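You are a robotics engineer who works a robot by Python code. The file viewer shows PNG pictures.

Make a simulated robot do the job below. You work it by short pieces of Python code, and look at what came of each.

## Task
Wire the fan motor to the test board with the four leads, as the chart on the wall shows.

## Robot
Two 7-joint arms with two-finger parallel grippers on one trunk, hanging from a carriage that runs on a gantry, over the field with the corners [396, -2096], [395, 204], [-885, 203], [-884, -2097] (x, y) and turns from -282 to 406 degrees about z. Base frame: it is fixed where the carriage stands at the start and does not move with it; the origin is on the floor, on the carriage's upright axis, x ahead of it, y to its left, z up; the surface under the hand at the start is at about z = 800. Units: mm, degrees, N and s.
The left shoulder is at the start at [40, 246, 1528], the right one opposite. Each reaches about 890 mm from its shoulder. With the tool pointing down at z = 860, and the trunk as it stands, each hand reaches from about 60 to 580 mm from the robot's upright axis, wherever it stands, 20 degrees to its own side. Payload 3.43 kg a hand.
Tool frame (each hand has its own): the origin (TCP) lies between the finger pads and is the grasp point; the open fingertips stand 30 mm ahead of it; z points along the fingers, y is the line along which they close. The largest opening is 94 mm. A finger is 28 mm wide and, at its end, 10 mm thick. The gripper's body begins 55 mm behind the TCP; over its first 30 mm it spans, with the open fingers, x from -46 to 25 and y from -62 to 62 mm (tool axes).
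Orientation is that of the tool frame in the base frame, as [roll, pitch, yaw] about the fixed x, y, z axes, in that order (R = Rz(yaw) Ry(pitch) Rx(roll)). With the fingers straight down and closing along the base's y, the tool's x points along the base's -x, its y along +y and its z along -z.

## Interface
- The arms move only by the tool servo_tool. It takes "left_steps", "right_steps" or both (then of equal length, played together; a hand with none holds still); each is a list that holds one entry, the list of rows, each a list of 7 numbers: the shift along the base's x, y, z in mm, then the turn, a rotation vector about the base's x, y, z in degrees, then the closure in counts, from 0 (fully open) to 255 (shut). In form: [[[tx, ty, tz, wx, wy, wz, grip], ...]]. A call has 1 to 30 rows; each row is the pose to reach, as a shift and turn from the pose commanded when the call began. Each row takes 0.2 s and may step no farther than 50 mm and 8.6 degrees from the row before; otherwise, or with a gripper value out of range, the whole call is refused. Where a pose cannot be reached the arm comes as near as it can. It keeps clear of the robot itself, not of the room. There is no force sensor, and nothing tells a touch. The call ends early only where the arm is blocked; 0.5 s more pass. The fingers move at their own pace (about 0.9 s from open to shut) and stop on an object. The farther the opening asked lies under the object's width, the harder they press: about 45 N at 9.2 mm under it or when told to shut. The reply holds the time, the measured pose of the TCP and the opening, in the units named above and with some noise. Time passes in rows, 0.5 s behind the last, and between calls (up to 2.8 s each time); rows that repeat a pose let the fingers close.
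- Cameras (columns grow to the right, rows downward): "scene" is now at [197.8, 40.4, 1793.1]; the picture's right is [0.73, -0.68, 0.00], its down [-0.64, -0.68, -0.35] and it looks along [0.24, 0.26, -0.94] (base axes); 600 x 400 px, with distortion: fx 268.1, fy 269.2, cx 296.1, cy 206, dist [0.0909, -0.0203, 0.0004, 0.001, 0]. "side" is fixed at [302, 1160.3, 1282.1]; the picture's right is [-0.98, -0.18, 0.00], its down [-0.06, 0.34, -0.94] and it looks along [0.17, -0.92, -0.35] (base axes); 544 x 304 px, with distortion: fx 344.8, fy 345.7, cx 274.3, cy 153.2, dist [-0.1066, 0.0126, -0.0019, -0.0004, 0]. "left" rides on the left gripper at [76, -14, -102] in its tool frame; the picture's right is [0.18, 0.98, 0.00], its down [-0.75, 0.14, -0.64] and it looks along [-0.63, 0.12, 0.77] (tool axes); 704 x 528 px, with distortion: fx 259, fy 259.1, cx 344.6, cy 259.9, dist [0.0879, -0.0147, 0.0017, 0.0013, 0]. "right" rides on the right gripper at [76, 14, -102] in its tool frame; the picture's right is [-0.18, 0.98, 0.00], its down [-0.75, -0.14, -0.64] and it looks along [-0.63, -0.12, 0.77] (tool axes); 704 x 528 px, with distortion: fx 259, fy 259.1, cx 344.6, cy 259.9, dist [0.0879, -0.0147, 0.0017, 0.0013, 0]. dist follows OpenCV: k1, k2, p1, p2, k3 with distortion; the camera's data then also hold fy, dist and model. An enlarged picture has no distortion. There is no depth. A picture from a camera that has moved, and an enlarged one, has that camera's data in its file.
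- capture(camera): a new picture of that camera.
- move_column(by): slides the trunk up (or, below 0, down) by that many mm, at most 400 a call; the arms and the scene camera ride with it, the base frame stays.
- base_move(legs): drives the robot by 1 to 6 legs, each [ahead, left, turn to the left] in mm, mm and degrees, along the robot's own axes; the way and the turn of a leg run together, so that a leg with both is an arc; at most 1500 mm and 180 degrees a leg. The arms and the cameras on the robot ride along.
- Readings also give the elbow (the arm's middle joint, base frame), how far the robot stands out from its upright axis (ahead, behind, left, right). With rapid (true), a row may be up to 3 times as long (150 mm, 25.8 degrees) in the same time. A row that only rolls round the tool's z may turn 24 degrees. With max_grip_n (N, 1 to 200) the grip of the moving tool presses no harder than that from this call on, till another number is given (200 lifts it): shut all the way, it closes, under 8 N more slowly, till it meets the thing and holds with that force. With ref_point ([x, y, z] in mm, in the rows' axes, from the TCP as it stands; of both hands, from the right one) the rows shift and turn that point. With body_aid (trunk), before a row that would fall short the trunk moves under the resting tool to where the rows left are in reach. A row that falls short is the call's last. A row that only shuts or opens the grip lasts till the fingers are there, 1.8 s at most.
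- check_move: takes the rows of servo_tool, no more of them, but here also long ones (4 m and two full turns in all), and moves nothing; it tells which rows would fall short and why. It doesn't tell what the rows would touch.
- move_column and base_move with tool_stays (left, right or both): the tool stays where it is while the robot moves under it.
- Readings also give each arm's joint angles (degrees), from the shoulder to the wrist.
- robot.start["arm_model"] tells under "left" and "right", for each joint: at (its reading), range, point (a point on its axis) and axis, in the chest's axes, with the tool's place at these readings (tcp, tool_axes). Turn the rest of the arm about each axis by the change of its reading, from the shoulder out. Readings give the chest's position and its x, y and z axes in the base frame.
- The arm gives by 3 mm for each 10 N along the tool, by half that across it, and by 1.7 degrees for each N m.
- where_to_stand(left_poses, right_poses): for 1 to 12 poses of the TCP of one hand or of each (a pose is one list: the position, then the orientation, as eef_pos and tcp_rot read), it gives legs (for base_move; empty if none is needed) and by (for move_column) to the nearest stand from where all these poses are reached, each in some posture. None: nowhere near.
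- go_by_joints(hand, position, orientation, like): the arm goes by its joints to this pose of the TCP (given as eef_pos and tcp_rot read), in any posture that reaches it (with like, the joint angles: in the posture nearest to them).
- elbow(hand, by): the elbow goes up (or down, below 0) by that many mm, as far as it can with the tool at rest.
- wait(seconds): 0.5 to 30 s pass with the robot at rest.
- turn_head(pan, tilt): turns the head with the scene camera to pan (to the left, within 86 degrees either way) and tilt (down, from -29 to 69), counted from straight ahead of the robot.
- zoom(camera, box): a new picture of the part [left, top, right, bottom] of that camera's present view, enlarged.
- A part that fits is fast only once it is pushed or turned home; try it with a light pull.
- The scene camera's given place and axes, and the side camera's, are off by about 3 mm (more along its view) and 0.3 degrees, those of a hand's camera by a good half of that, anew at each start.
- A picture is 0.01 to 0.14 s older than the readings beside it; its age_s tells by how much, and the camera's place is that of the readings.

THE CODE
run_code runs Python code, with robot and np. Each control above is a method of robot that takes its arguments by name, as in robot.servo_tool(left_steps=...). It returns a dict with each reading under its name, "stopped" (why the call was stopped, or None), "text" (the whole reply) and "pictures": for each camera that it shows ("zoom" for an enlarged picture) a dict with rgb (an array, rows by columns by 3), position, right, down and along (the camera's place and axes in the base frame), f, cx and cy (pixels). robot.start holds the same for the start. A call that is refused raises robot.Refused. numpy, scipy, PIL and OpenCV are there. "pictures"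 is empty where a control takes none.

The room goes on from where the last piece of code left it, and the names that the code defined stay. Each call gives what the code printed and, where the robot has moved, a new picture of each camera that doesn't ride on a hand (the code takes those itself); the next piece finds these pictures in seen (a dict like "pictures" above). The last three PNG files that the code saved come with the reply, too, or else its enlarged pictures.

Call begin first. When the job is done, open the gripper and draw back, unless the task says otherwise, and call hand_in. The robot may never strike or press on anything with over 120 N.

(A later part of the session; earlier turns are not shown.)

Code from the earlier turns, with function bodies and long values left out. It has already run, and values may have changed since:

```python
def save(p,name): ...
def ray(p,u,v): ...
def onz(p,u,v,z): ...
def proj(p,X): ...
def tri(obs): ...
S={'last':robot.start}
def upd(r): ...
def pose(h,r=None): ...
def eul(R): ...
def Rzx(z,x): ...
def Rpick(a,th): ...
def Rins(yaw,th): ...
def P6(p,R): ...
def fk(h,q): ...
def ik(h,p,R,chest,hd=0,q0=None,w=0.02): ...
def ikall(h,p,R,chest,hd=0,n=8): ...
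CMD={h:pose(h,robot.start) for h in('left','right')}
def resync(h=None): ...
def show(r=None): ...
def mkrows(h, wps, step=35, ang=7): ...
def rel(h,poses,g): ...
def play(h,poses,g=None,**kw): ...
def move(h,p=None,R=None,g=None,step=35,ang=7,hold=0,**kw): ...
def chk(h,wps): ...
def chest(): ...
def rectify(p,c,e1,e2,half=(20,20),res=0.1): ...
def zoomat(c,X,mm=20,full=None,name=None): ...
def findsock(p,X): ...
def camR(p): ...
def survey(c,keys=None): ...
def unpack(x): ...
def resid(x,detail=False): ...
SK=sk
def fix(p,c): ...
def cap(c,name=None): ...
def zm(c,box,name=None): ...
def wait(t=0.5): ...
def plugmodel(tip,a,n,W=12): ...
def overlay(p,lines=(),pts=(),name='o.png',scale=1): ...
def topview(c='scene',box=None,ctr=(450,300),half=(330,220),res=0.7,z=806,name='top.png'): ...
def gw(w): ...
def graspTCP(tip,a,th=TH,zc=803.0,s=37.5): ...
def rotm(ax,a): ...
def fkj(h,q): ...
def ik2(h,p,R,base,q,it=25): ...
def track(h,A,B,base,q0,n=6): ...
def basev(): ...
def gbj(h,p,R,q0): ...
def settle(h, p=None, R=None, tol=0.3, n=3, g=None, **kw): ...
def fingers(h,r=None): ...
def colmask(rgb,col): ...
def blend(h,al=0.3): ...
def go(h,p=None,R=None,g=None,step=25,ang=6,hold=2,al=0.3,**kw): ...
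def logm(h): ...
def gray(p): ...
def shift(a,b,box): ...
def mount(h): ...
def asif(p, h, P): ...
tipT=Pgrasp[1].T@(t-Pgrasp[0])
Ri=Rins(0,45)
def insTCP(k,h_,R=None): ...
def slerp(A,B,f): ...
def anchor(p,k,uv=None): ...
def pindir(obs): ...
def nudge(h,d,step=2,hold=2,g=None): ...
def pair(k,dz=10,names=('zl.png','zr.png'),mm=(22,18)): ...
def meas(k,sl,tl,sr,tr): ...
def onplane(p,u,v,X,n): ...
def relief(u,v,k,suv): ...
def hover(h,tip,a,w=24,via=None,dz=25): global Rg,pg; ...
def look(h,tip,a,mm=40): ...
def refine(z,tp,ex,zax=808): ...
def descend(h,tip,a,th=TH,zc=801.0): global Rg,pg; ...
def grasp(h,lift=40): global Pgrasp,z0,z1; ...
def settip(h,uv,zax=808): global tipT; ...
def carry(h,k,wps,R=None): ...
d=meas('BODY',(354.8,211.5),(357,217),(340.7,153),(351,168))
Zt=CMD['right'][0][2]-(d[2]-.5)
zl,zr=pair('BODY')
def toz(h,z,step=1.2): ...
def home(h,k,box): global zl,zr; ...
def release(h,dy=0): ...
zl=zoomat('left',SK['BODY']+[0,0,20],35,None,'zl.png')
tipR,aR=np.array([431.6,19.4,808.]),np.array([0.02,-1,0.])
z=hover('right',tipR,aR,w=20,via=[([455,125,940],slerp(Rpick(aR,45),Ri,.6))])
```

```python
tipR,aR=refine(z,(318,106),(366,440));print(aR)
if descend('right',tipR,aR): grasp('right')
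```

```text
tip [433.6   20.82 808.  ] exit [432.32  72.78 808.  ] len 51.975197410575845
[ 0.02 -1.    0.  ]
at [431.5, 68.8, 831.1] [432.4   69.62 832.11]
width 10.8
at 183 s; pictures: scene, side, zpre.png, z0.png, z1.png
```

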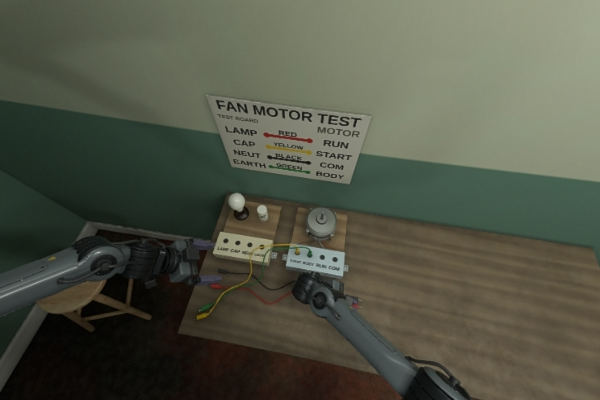

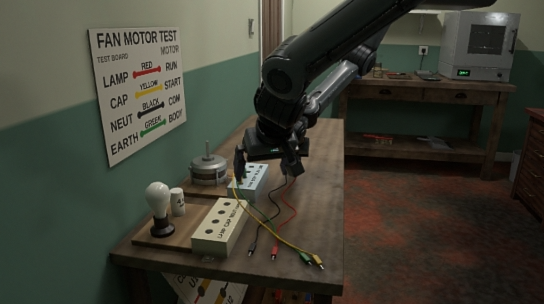

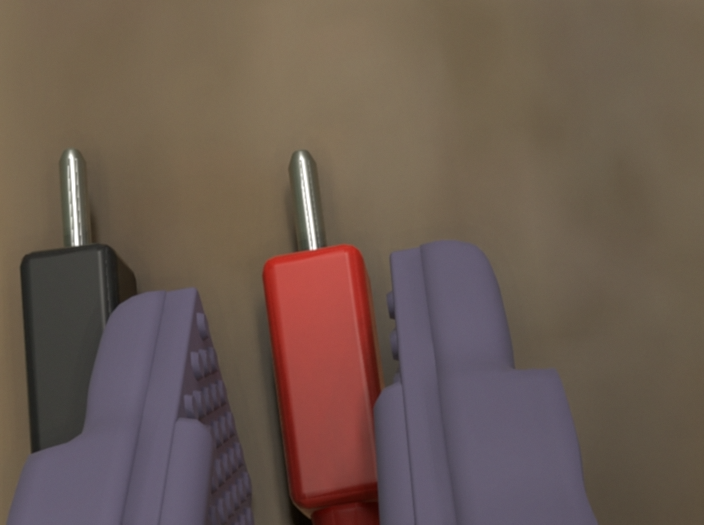

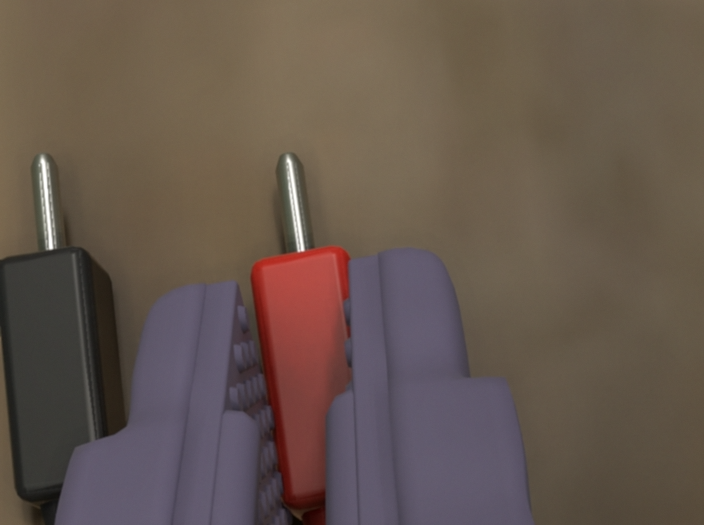

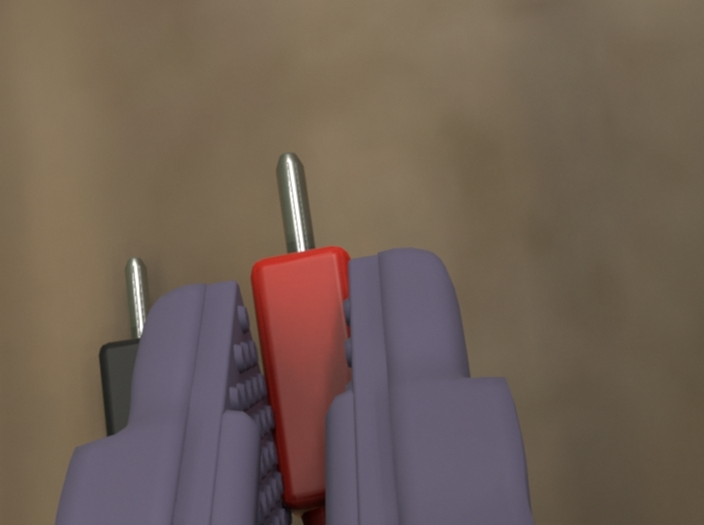

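```python
settip('right',(289,153));tipT[1]=-1.2;R0=CMD['right'][1]
ok=carry('right','RUN',[([437,100,895],slerp(R0,Ri,.2)),([465,135,928],slerp(R0,Ri,.6)),([510,155,938],Ri)]);show()
zl,zr=pair('RUN');al_,ar_=anchor(zl,'RUN'),anchor(zr,'RUN');print(al_ and al_['suv'],ar_ and ar_['suv'])
```

```text
tip in tool [17.37 -0.92 51.47]
every row is in reach
t 191.0 stopped None base [55.9, 195.5, 0.2] chest [54.9, 192.8, 1497.5]
  left [449.8, 500.1, 1009.1] [179.8, 35.0, 120.2] w 94.1 q [29.1, 71.8, -68.8, 104.4, -29.1, -0.8, 45.3]
  right [550.3, 167.3, 903.2] [-180.0, 45.1, 180.0] w 10.8 q [9.1, 3.5, -52.9, 69.1, 34.1, -37.9, 25.7]
[352.8  216.76] [341.16 137.4 ]
at 191 s; pictures: scene, side, zl.png, zr.png
```

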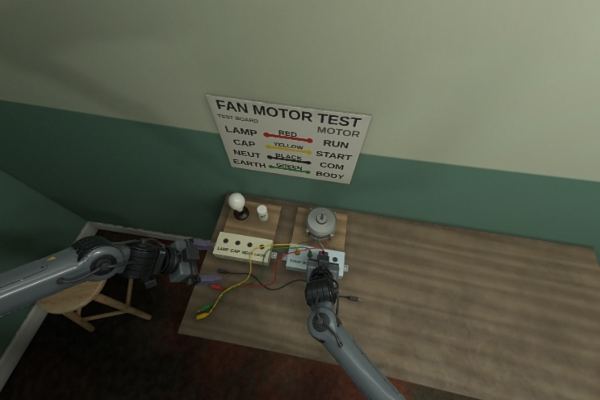

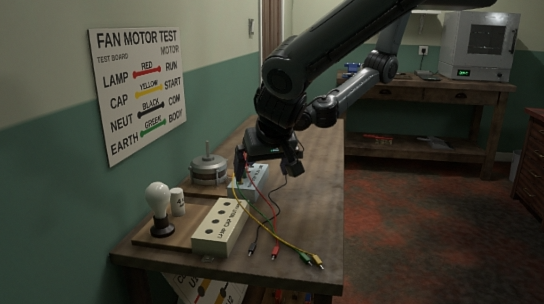

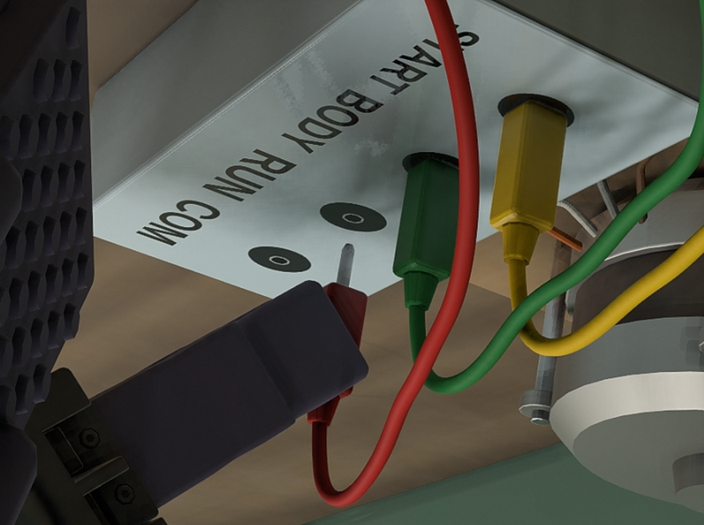

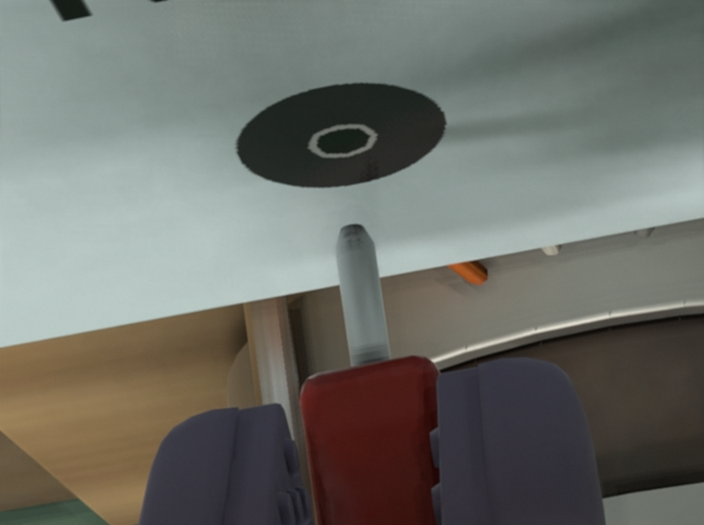

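```python
d=meas('RUN',(352.8,216.8),(348,244),(341.5,137.6),(352,226))
nudge('right',[-d[0],-d[1],-(d[2]-2)]);zl,zr=pair('RUN')
```

```text
tip-sock [ 0.03 -0.15  8.03] [0.0, 0.0]
at 192 s; pictures: scene, side, zl.png, zr.png
```

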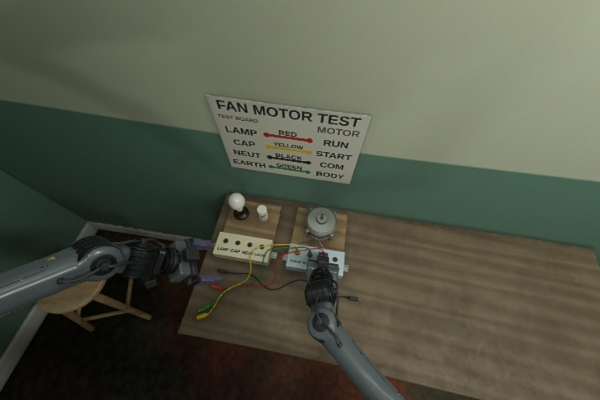

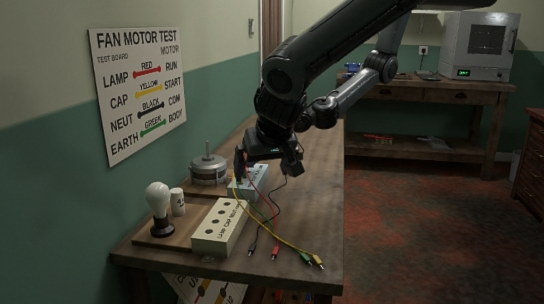

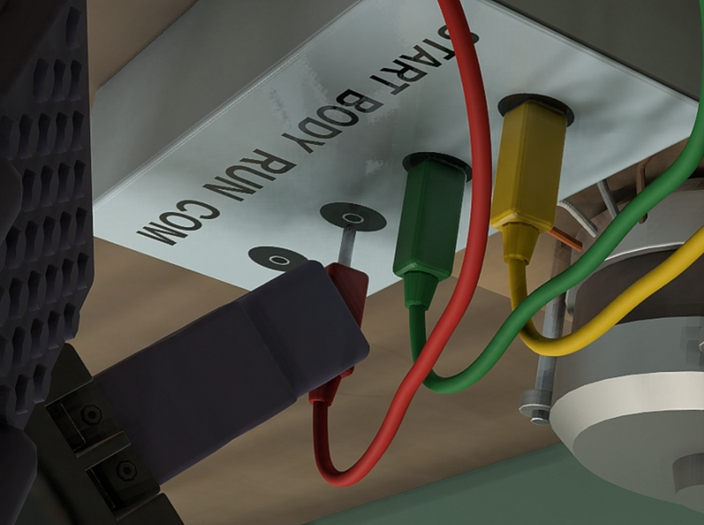

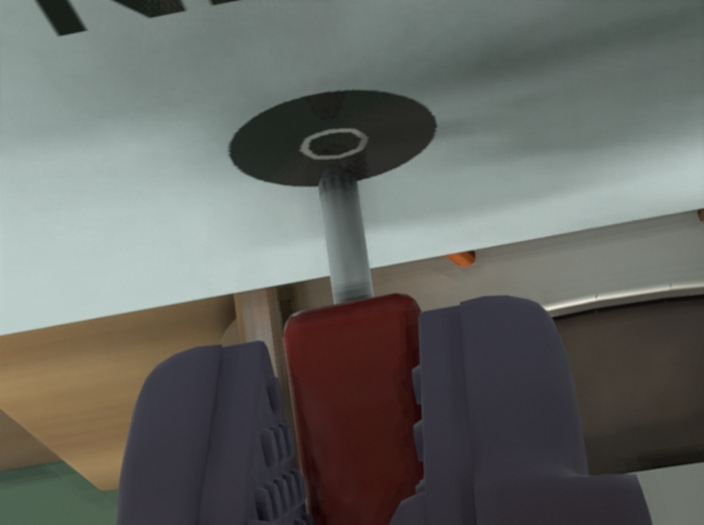

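```python
def enter(h,k,d):
    global Zt,zl,zr
    Zt=CMD[h][0][2]-d[2];nudge(h,[-d[0],-d[1],-max(0.3,d[2]-1)]);toz(h,Zt-5,1);zl,zr=pair(k);print(S['last'][h+'_eef_pos'],CMD[h][0],Zt)
d=meas('RUN',(352.8,216.8),(350.5,225),(333.8,140.5),(336,167))
enter('right','RUN',d)
```

```text
tip-sock [-0.21 -0.11  2.5 ] [0.0, 0.0]
[549.4, 166.2, 891.7] [550.3  166.86 889.23] 894.226011937827
at 195 s; pictures: scene, side, zl.png, zr.png
```

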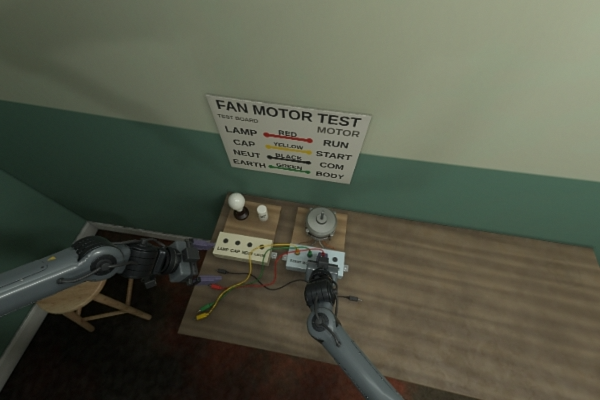

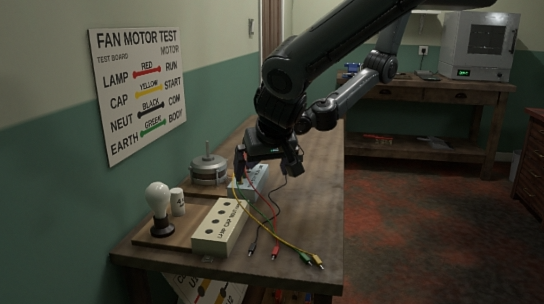

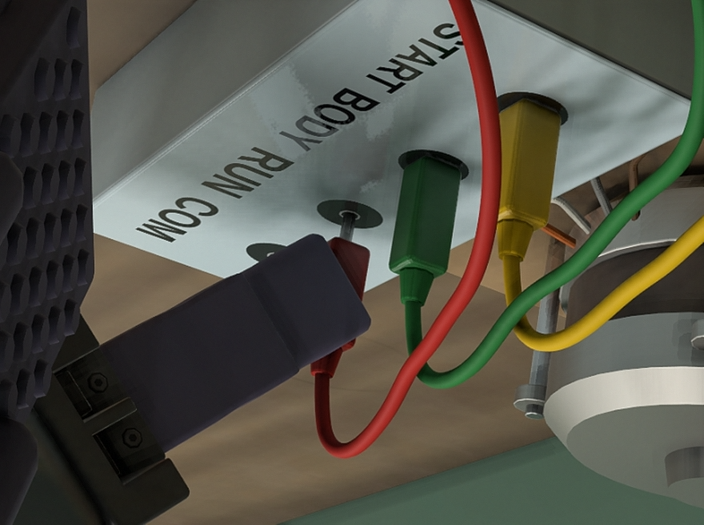

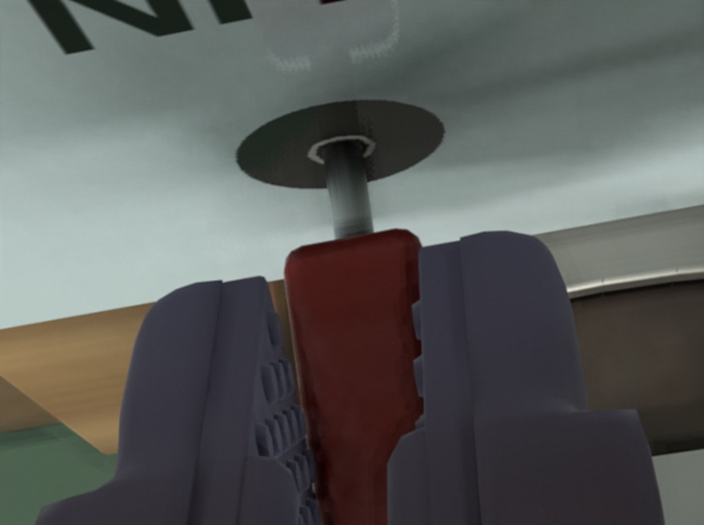

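```python
home('right','RUN',(305,300,360,350))
```

```text
seat [548.9, 167.4, 880.6] [550.3  166.86 876.23]
press [0.1  0.02] 0.99 [548.8, 167.4, 880.5]
pull [1.22 1.03] 0.99 [549.2, 167.3, 880.8]
again [0.44 0.16] 0.99 [548.9, 167.4, 880.6]
rest [0.11 1.35] 0.99 [549.1, 167.3, 880.7]
at 203 s; pictures: scene, side, zl.png, zr.png
```

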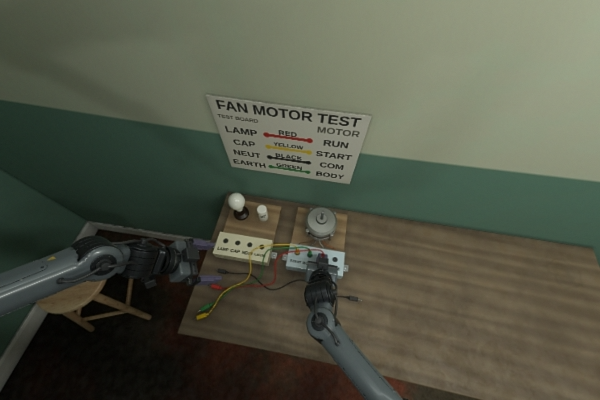

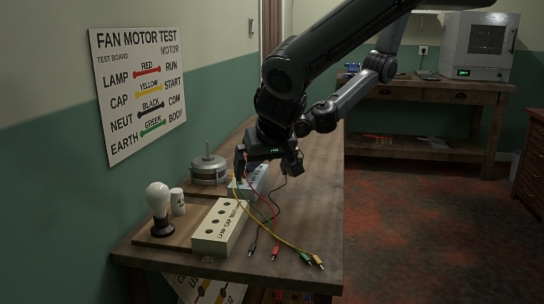

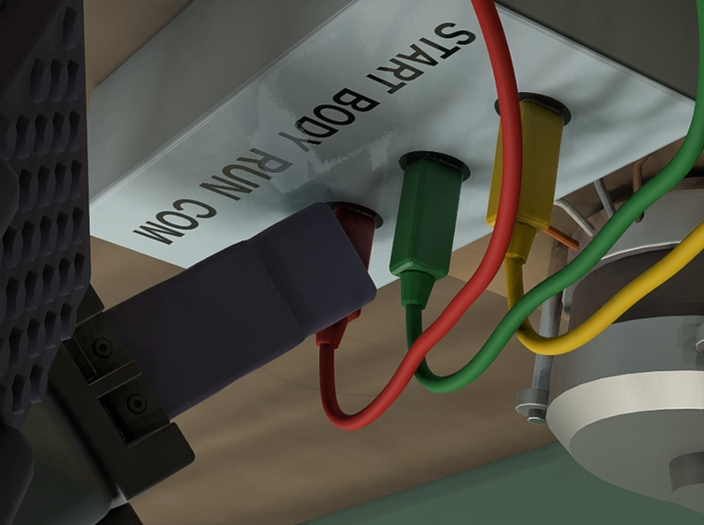

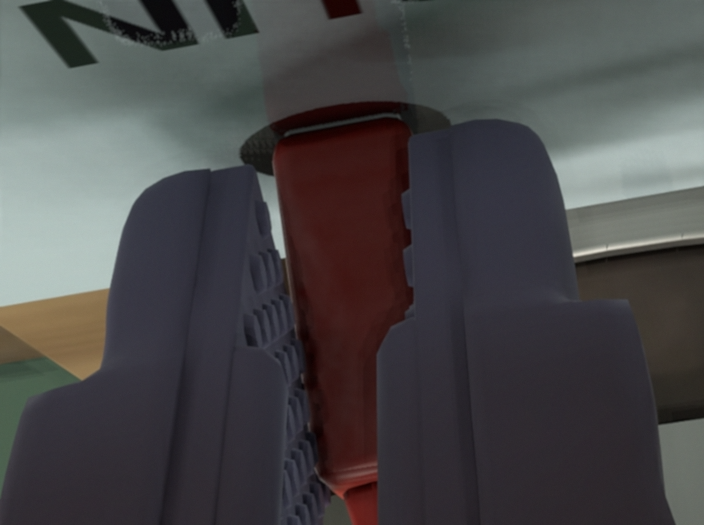

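```python
release('right',-20)
topview(name='top.png')
tipK,aK=np.array([461.5,15.5,808.]),np.array([-0.02,-1,0.])
z=hover('right',tipK,aK,w=24,via=[([465,100,940],slerp(Rpick(aK,45),Ri,.6))]);show()
```

```text
every row is in reach
t 213.7 stopped None base [55.9, 195.5, 0.2] chest [54.9, 192.8, 1497.5]
  left [449.7, 500.0, 1009.1] [179.8, 35.0, 120.2] w 94.1 q [29.1, 71.8, -68.8, 104.4, -29.1, -0.8, 45.3]
  right [462.9, 63.2, 857.5] [179.9, -44.9, -91.1] w 23.6 q [26.7, -1.8, -65.0, 42.4, -2.8, -95.5, -31.7]
at 214 s; pictures: scene, side, top.png, f.png, z.png
```

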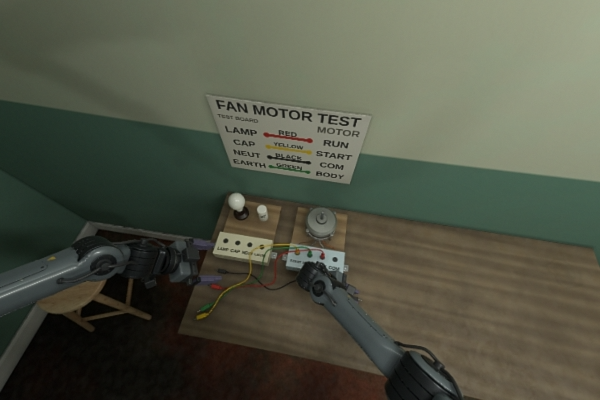

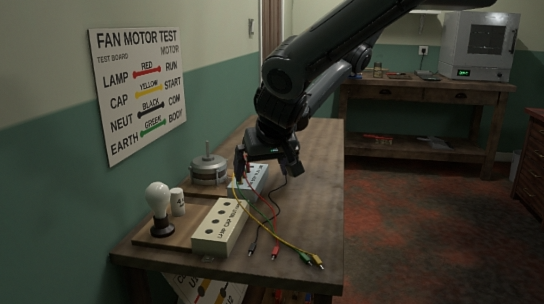

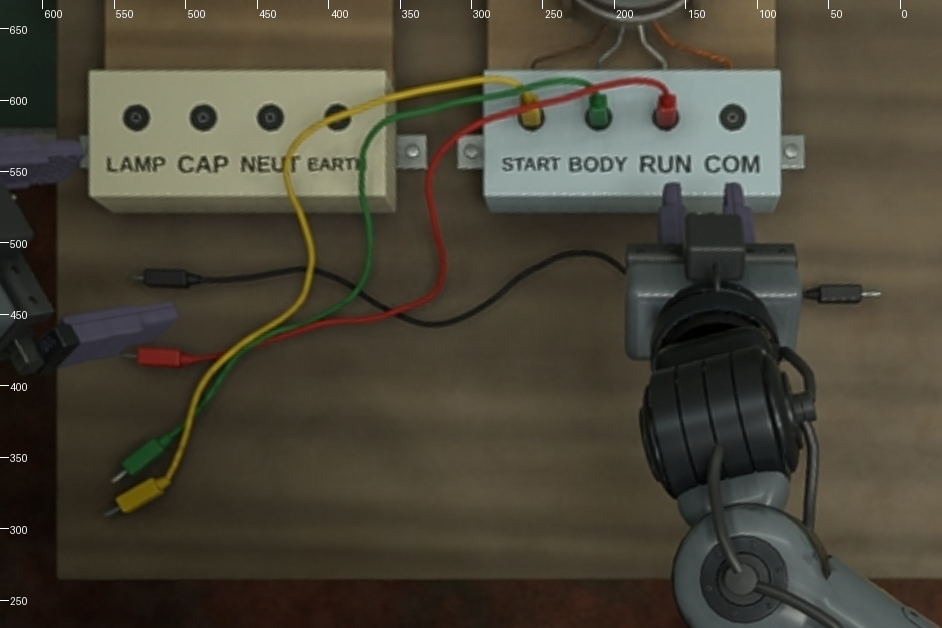

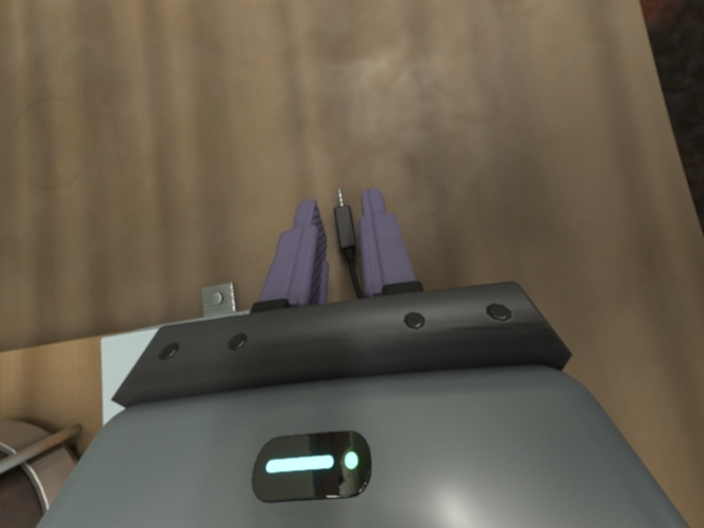

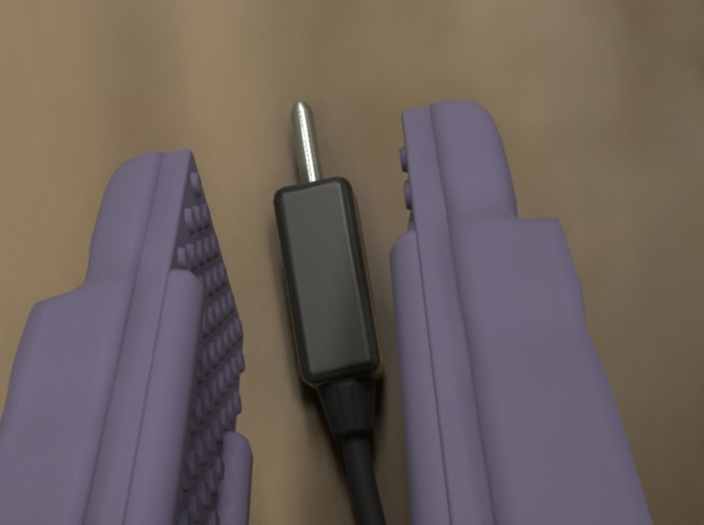

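```python
tipK,aK=refine(z,(300,102),(357,435));print(aK)
if descend('right',tipK,aK): grasp('right')
```

```text
tip [465.57  16.24 808.  ] exit [464.98  67.94 808.  ] len 51.70376979574435
[ 0.01 -1.    0.  ]
at [464.9, 65.5, 833.7] [465.02  65.05 832.11]
width 10.8
at 221 s; pictures: scene, side, zpre.png, z0.png, z1.png
```

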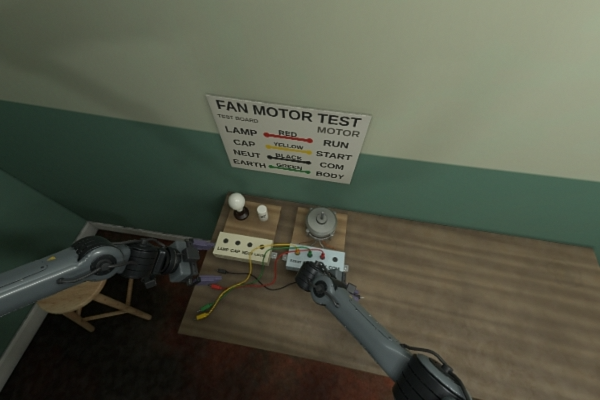

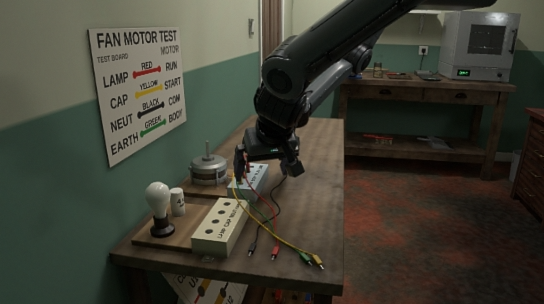

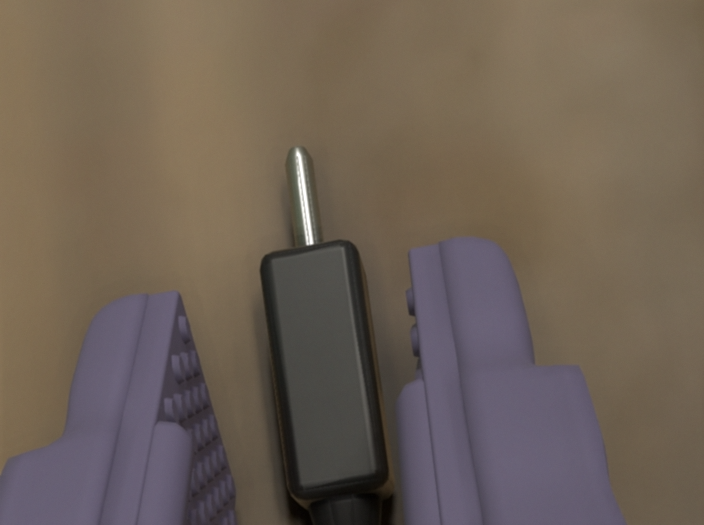

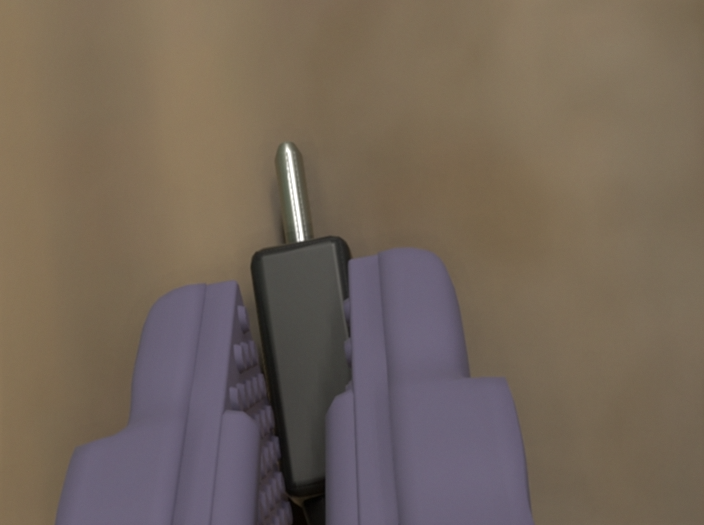

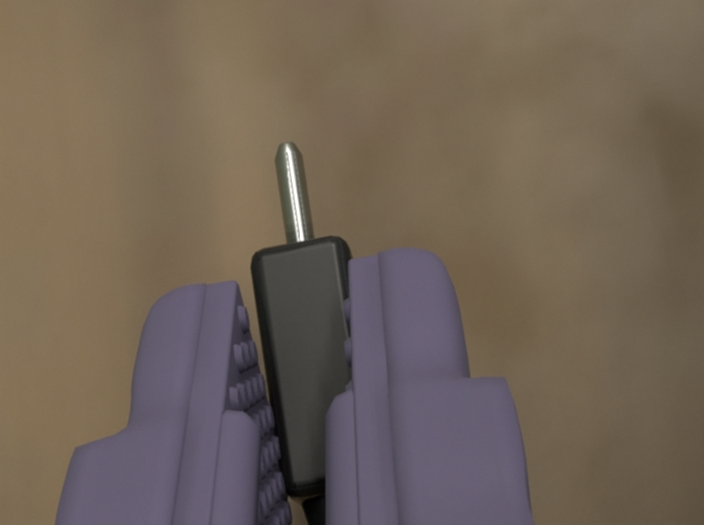

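```python
settip('right',(288,143));tipT[1]=-1.2;R0=CMD['right'][1]
ok=carry('right','COM',[([463,90,893],slerp(R0,Ri,.2)),([475,112,920],slerp(R0,Ri,.6)),([510,120,928],Ri)]);show()
zl,zr=pair('COM');al_,ar_=anchor(zl,'COM'),anchor(zr,'COM');print(al_ and al_['suv'],ar_ and ar_['suv'])
```

```text
tip in tool [18.3  -0.86 52.4 ]
every row is in reach
t 229.2 stopped None base [55.9, 195.5, 0.2] chest [54.9, 192.7, 1497.8]
  left [449.7, 500.0, 1009.1] [179.8, 35.0, 120.2] w 94.1 q [29.0, 71.7, -68.8, 104.3, -29.1, -0.8, 45.3]
  right [548.6, 120.2, 903.4] [180.0, 44.9, -179.8] w 10.8 q [4.1, 6.9, -44.6, 75.3, 29.2, -36.2, 21.4]
[348.66 216.72] [338.1  149.35]
at 229 s; pictures: scene, side, zl.png, zr.png
```

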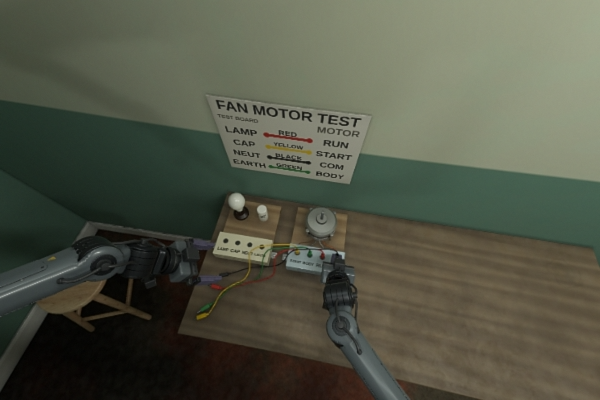

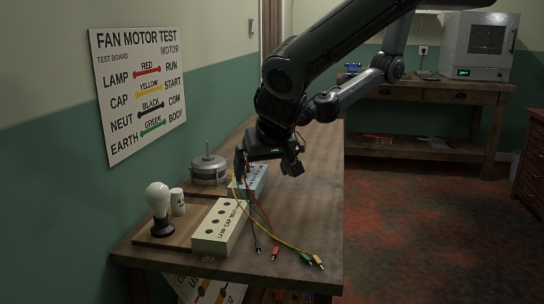

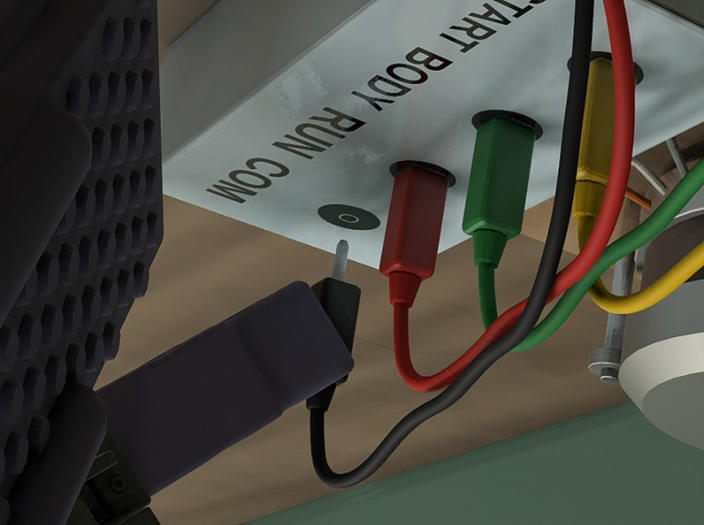

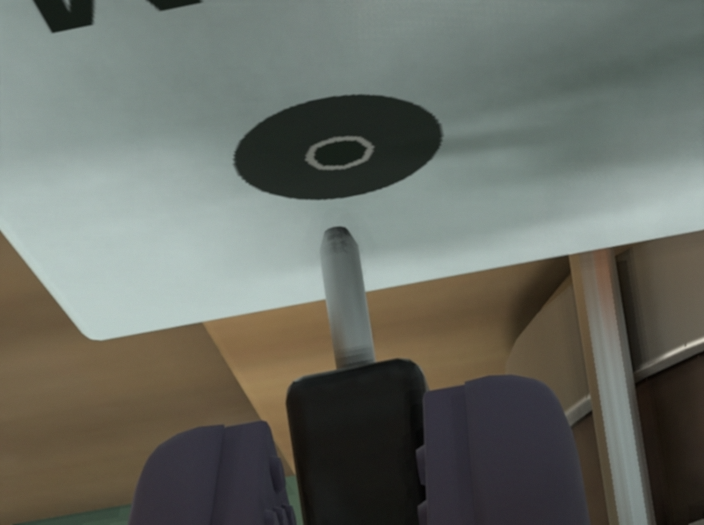

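```python
d=meas('COM',(348.7,216.7),(343.5,240),(338.4,149.5),(337,228.5))
nudge('right',[-d[0],-d[1],-(d[2]-2)]);zl,zr=pair('COM')
```

```text
tip-sock [ 0.16 -1.1   7.  ] [0.0, 0.0]
at 230 s; pictures: scene, side, zl.png, zr.png
```

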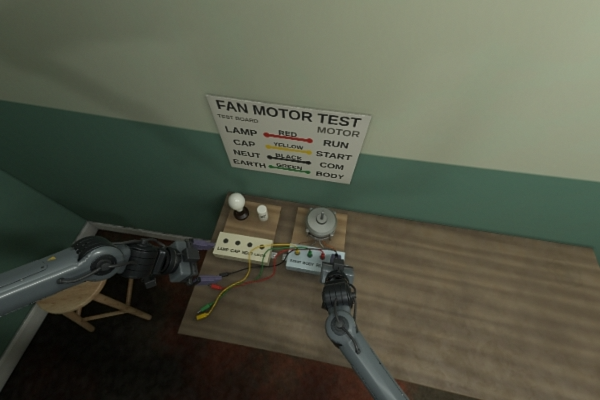

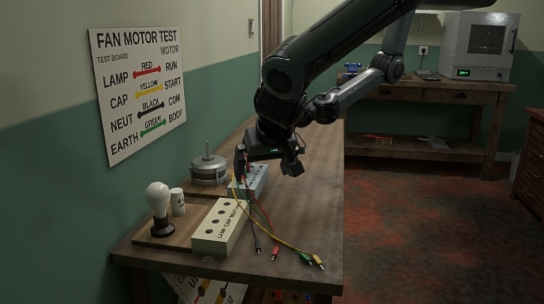

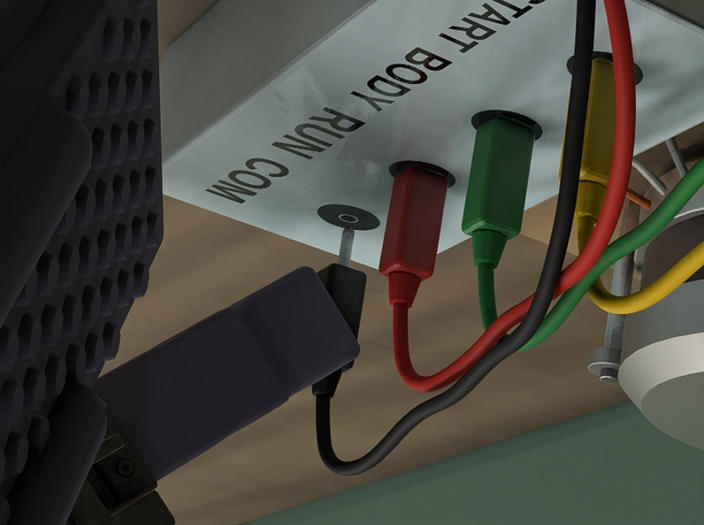

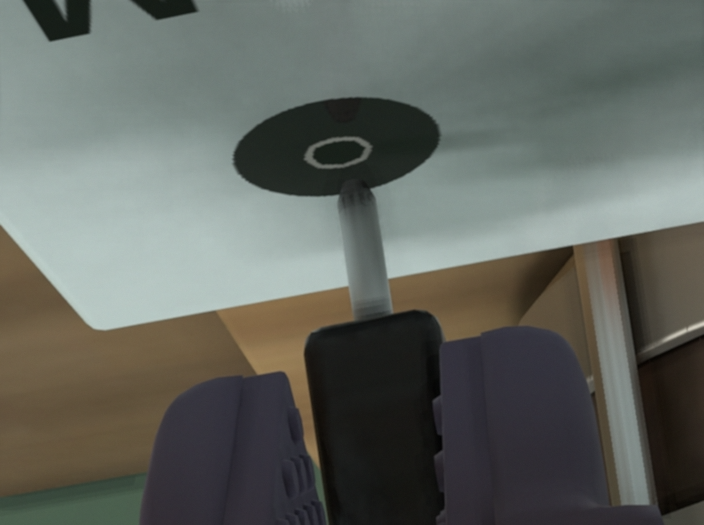

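```python
d=meas('COM',(348.7,216.7),(349,227),(337.2,149),(354,181))
nudge('right',[-d[0],-d[1],-(d[2]-1.3)]);zl,zr=pair('COM')
```

```text
tip-sock [0.18 1.02 3.29] [0.2, 0.2]
at 231 s; pictures: scene, side, zl.png, zr.png
```

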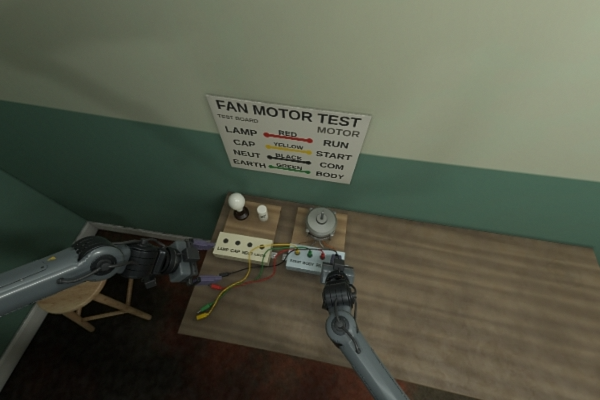

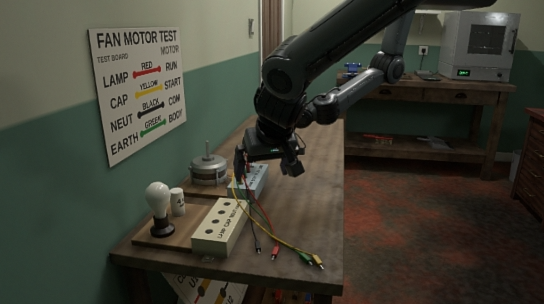

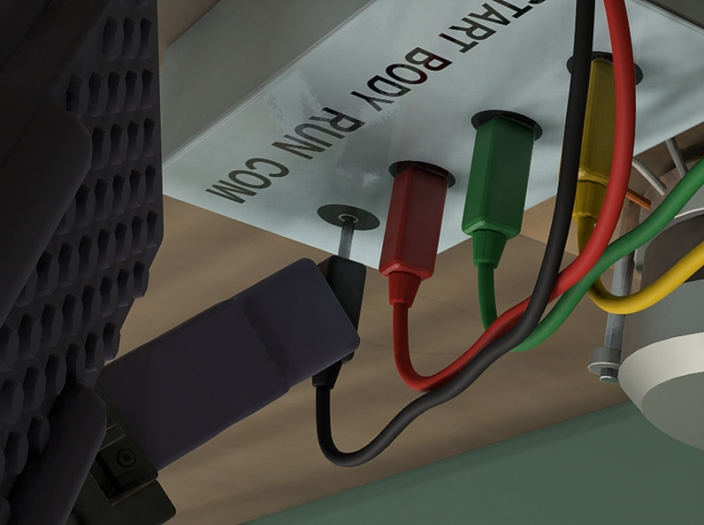

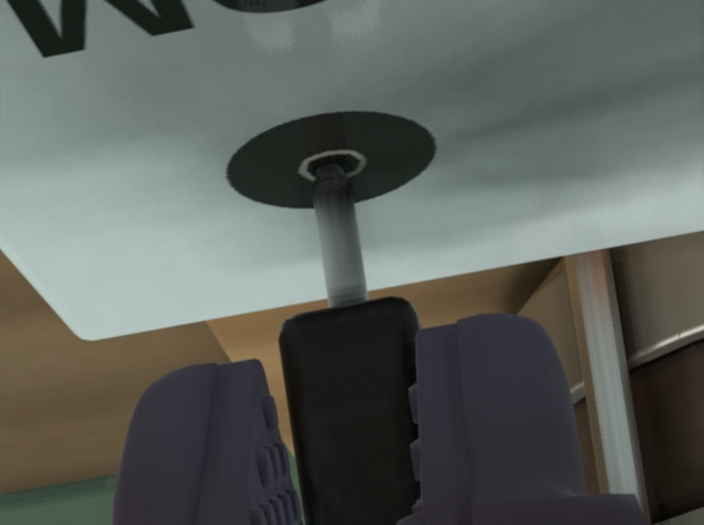

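```python
d=meas('COM',(348.7,216.7),(348.5,218.5),(331.8,161.5),(330.5,167))
enter('right','COM',d);save(zr,'zr_in.png')
if S['last']['right_eef_pos'][2]-CMD['right'][0][2]<3.2: home('right','COM',(300,300,355,345))
```

```text
tip-sock [ 0.11 -0.19  0.45] [0.0, 0.0]
[548.4, 122.1, 891.9] [549.11 121.27 891.3 ] 896.2989135265593
seat [548.0, 120.0, 882.9] [549.11 121.27 878.3 ]
press [0.11 0.05] 0.99 [547.9, 120.1, 882.8]
pull [ 1.4  -0.02] 0.99 [548.5, 120.1, 883.3]
again [0.66 0.12] 0.99 [548.1, 120.2, 883.0]
rest [ 0.25 -0.13] 0.99 [548.3, 120.1, 883.2]
at 242 s; pictures: scene, side, zr_in.png, zl.png, zr.png
```

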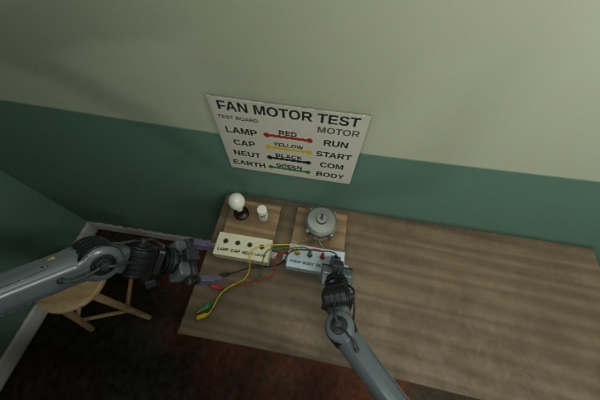

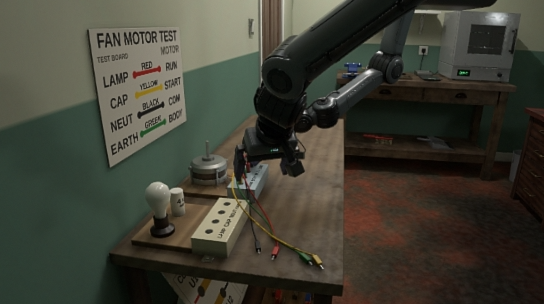

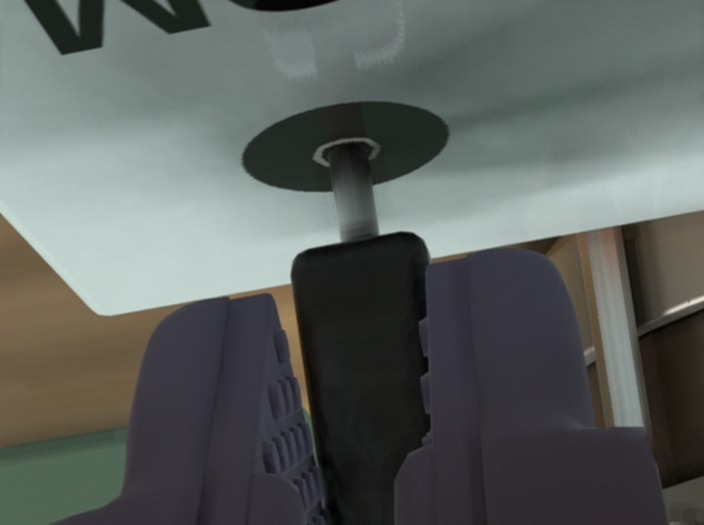

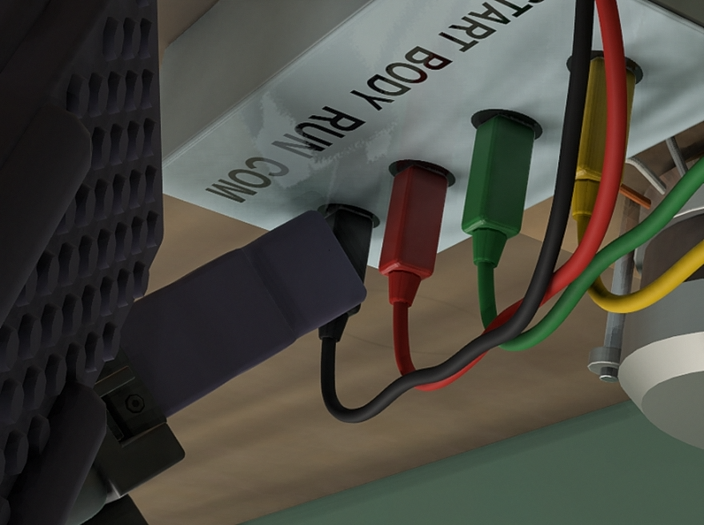

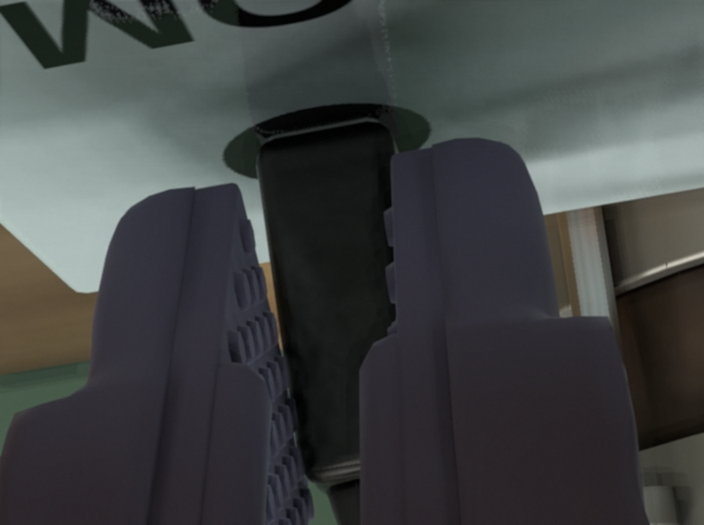

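```python
release('right',-25)
go('right',[450,80,980],Rins(35,35));logm('right')
fl0=cap('left','l.png')
go('left',[400,660,1060],Rins(-30,35));logm('left');show()
pt=topview(ctr=(450,350),half=(260,200),res=0.55,name='top.png');zs=zm('side',[190,140,350,280],'zs.png')
```

```text
t 250.2 stopped None base [55.9, 195.5, 0.2] chest [55.0, 192.7, 1497.4]
  left [400.2, 659.1, 1060.7] [-179.7, 34.9, 150.1] w 94.1 q [17.8, 96.2, -71.3, 111.3, -4.5, 1.7, 68.0]
  right [449.4, 79.3, 980.3] [179.8, 34.8, -145.2] w 25.8 q [-7.0, 29.1, -30.7, 109.0, -24.2, -47.8, 32.1]
at 250 s; pictures: scene, side, l.png, top.png, zs.png
```

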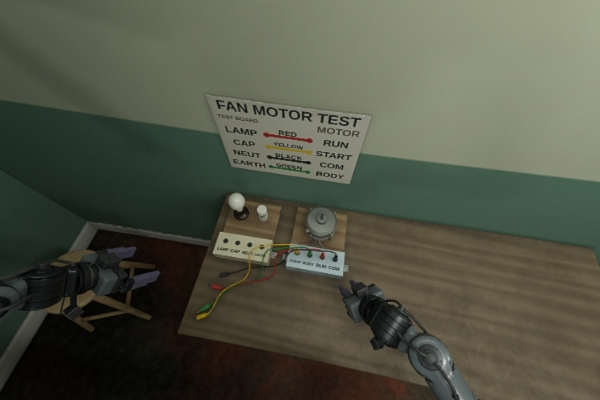

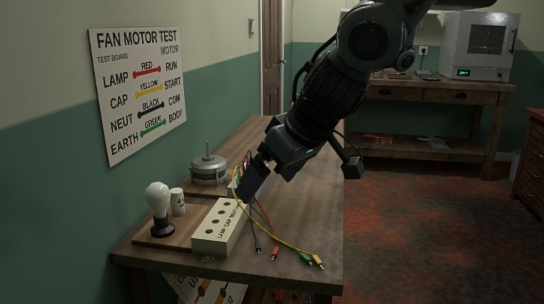

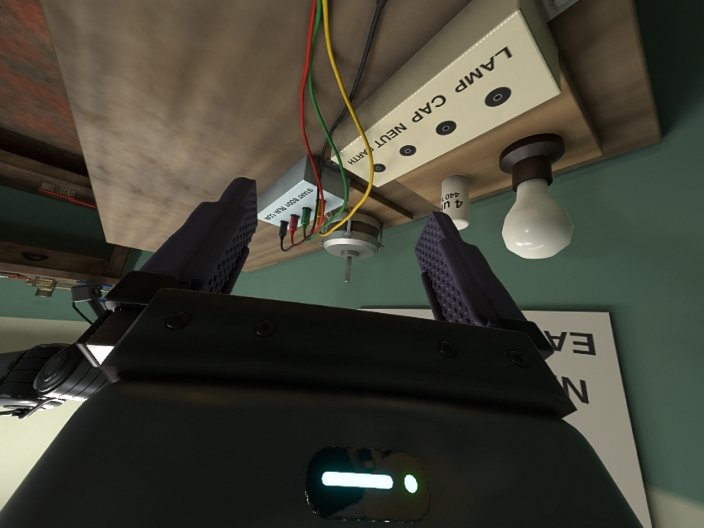

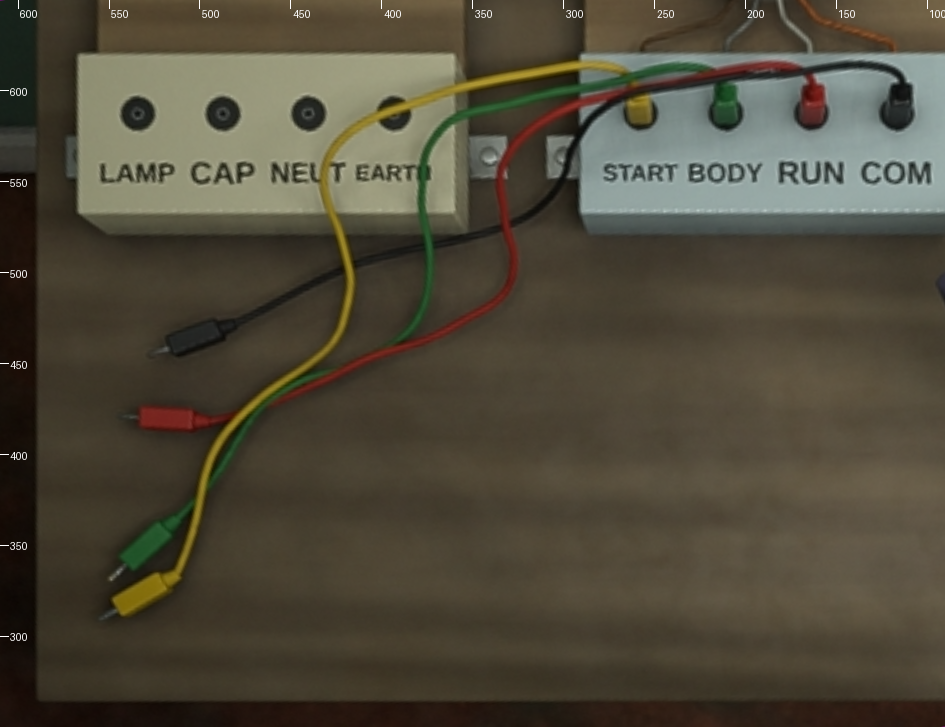

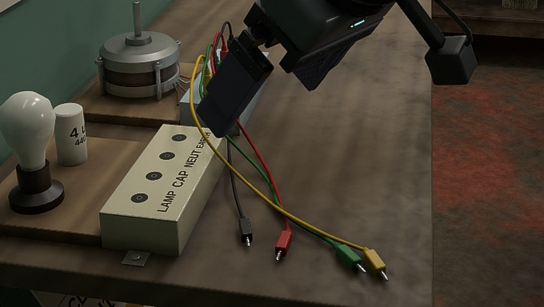

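```python
from scipy import ndimage as ndi
def curve3d(pa,others,col,stepn=14):
    m=colmask(pa['rgb'],col);dt=ndi.distance_transform_edt(m);ridge=(dt>=ndi.maximum_filter(dt,3)-.01)&(dt>=1)
    v,u=np.nonzero(ridge);D=[ndi.distance_transform_edt(~colmask(p['rgb'],col)) for p in others];out=[];zs_=np.arange(803,1060,1.5)
    used=[]
    for uu,vv in sorted(zip(u,v)):
        if any((uu-a)**2+(vv-b)**2<stepn**2 for a,b in used): continue
        used.append((uu,vv));o,d=ray(pa,uu,vv);X=o+d*((zs_-o[2])/d[2])[:,None];c=np.zeros(len(X))
        for p,dd in zip(others,D):
            uv=proj(p,X);c+=np.minimum(ndi.map_coordinates(dd,[uv[:,1],uv[:,0]],order=1,cval=6),6)
        k=np.flatnonzero(c<=c.min()+.01);out.append(np.r_[X[k[len(k)//2]],c.min()])
    return np.array(out)
fr=cap('right','r.png')
for col in'ygr':
    C=curve3d(pt,[fl0,zs,fr],col,22);print(col,[tuple(int(round(x)) for x in c) for c in C])
zp=zoomat('scene',[385,515,808],75,name='zp.png')
```

```text
y [(319, 546, 814, 12), (328, 524, 803, 12), (348, 507, 808, 13), (372, 499, 809, 13), (397, 491, 815, 6), (418, 476, 814, 6), (437, 458, 810, 0), (456, 435, 806, 3), (480, 418, 812, 1), (530, 418, 866, 5), (511, 415, 836, 2), (551, 401, 887, 1), (562, 374, 894, 1), (569, 347, 899, 1), (575, 321, 900, 0), (578, 294, 904, 1), (577, 261, 902, 5)]
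g [(344, 534, 810, 12), (362, 516, 806, 12), (385, 494, 806, 10), (407, 480, 804, 12), (434, 453, 812, 10), (463, 393, 804, 7), (483, 375, 814, 1), (522, 371, 846, 6), (544, 364, 872, 7), (559, 342, 893, 1), (569, 317, 882, 8), (576, 290, 878, 8), (578, 263, 888, 8), (581, 236, 900, 11), (569, 217, 875, 5)]
r [(420, 524, 808, 6), (418, 489, 815, 8), (429, 457, 803, 10), (440, 430, 808, 1), (453, 403, 810, 1), (463, 377, 806, 1), (477, 351, 804, 0), (495, 328, 812, 1), (515, 327, 842, 2), (534, 326, 876, 9), (549, 307, 900, 4), (562, 280, 906, 4), (581, 222, 886, 9), (610, 187, 818, 9), (569, 167, 876, 2)]
at 250 s; pictures: r.png, zp.png
```

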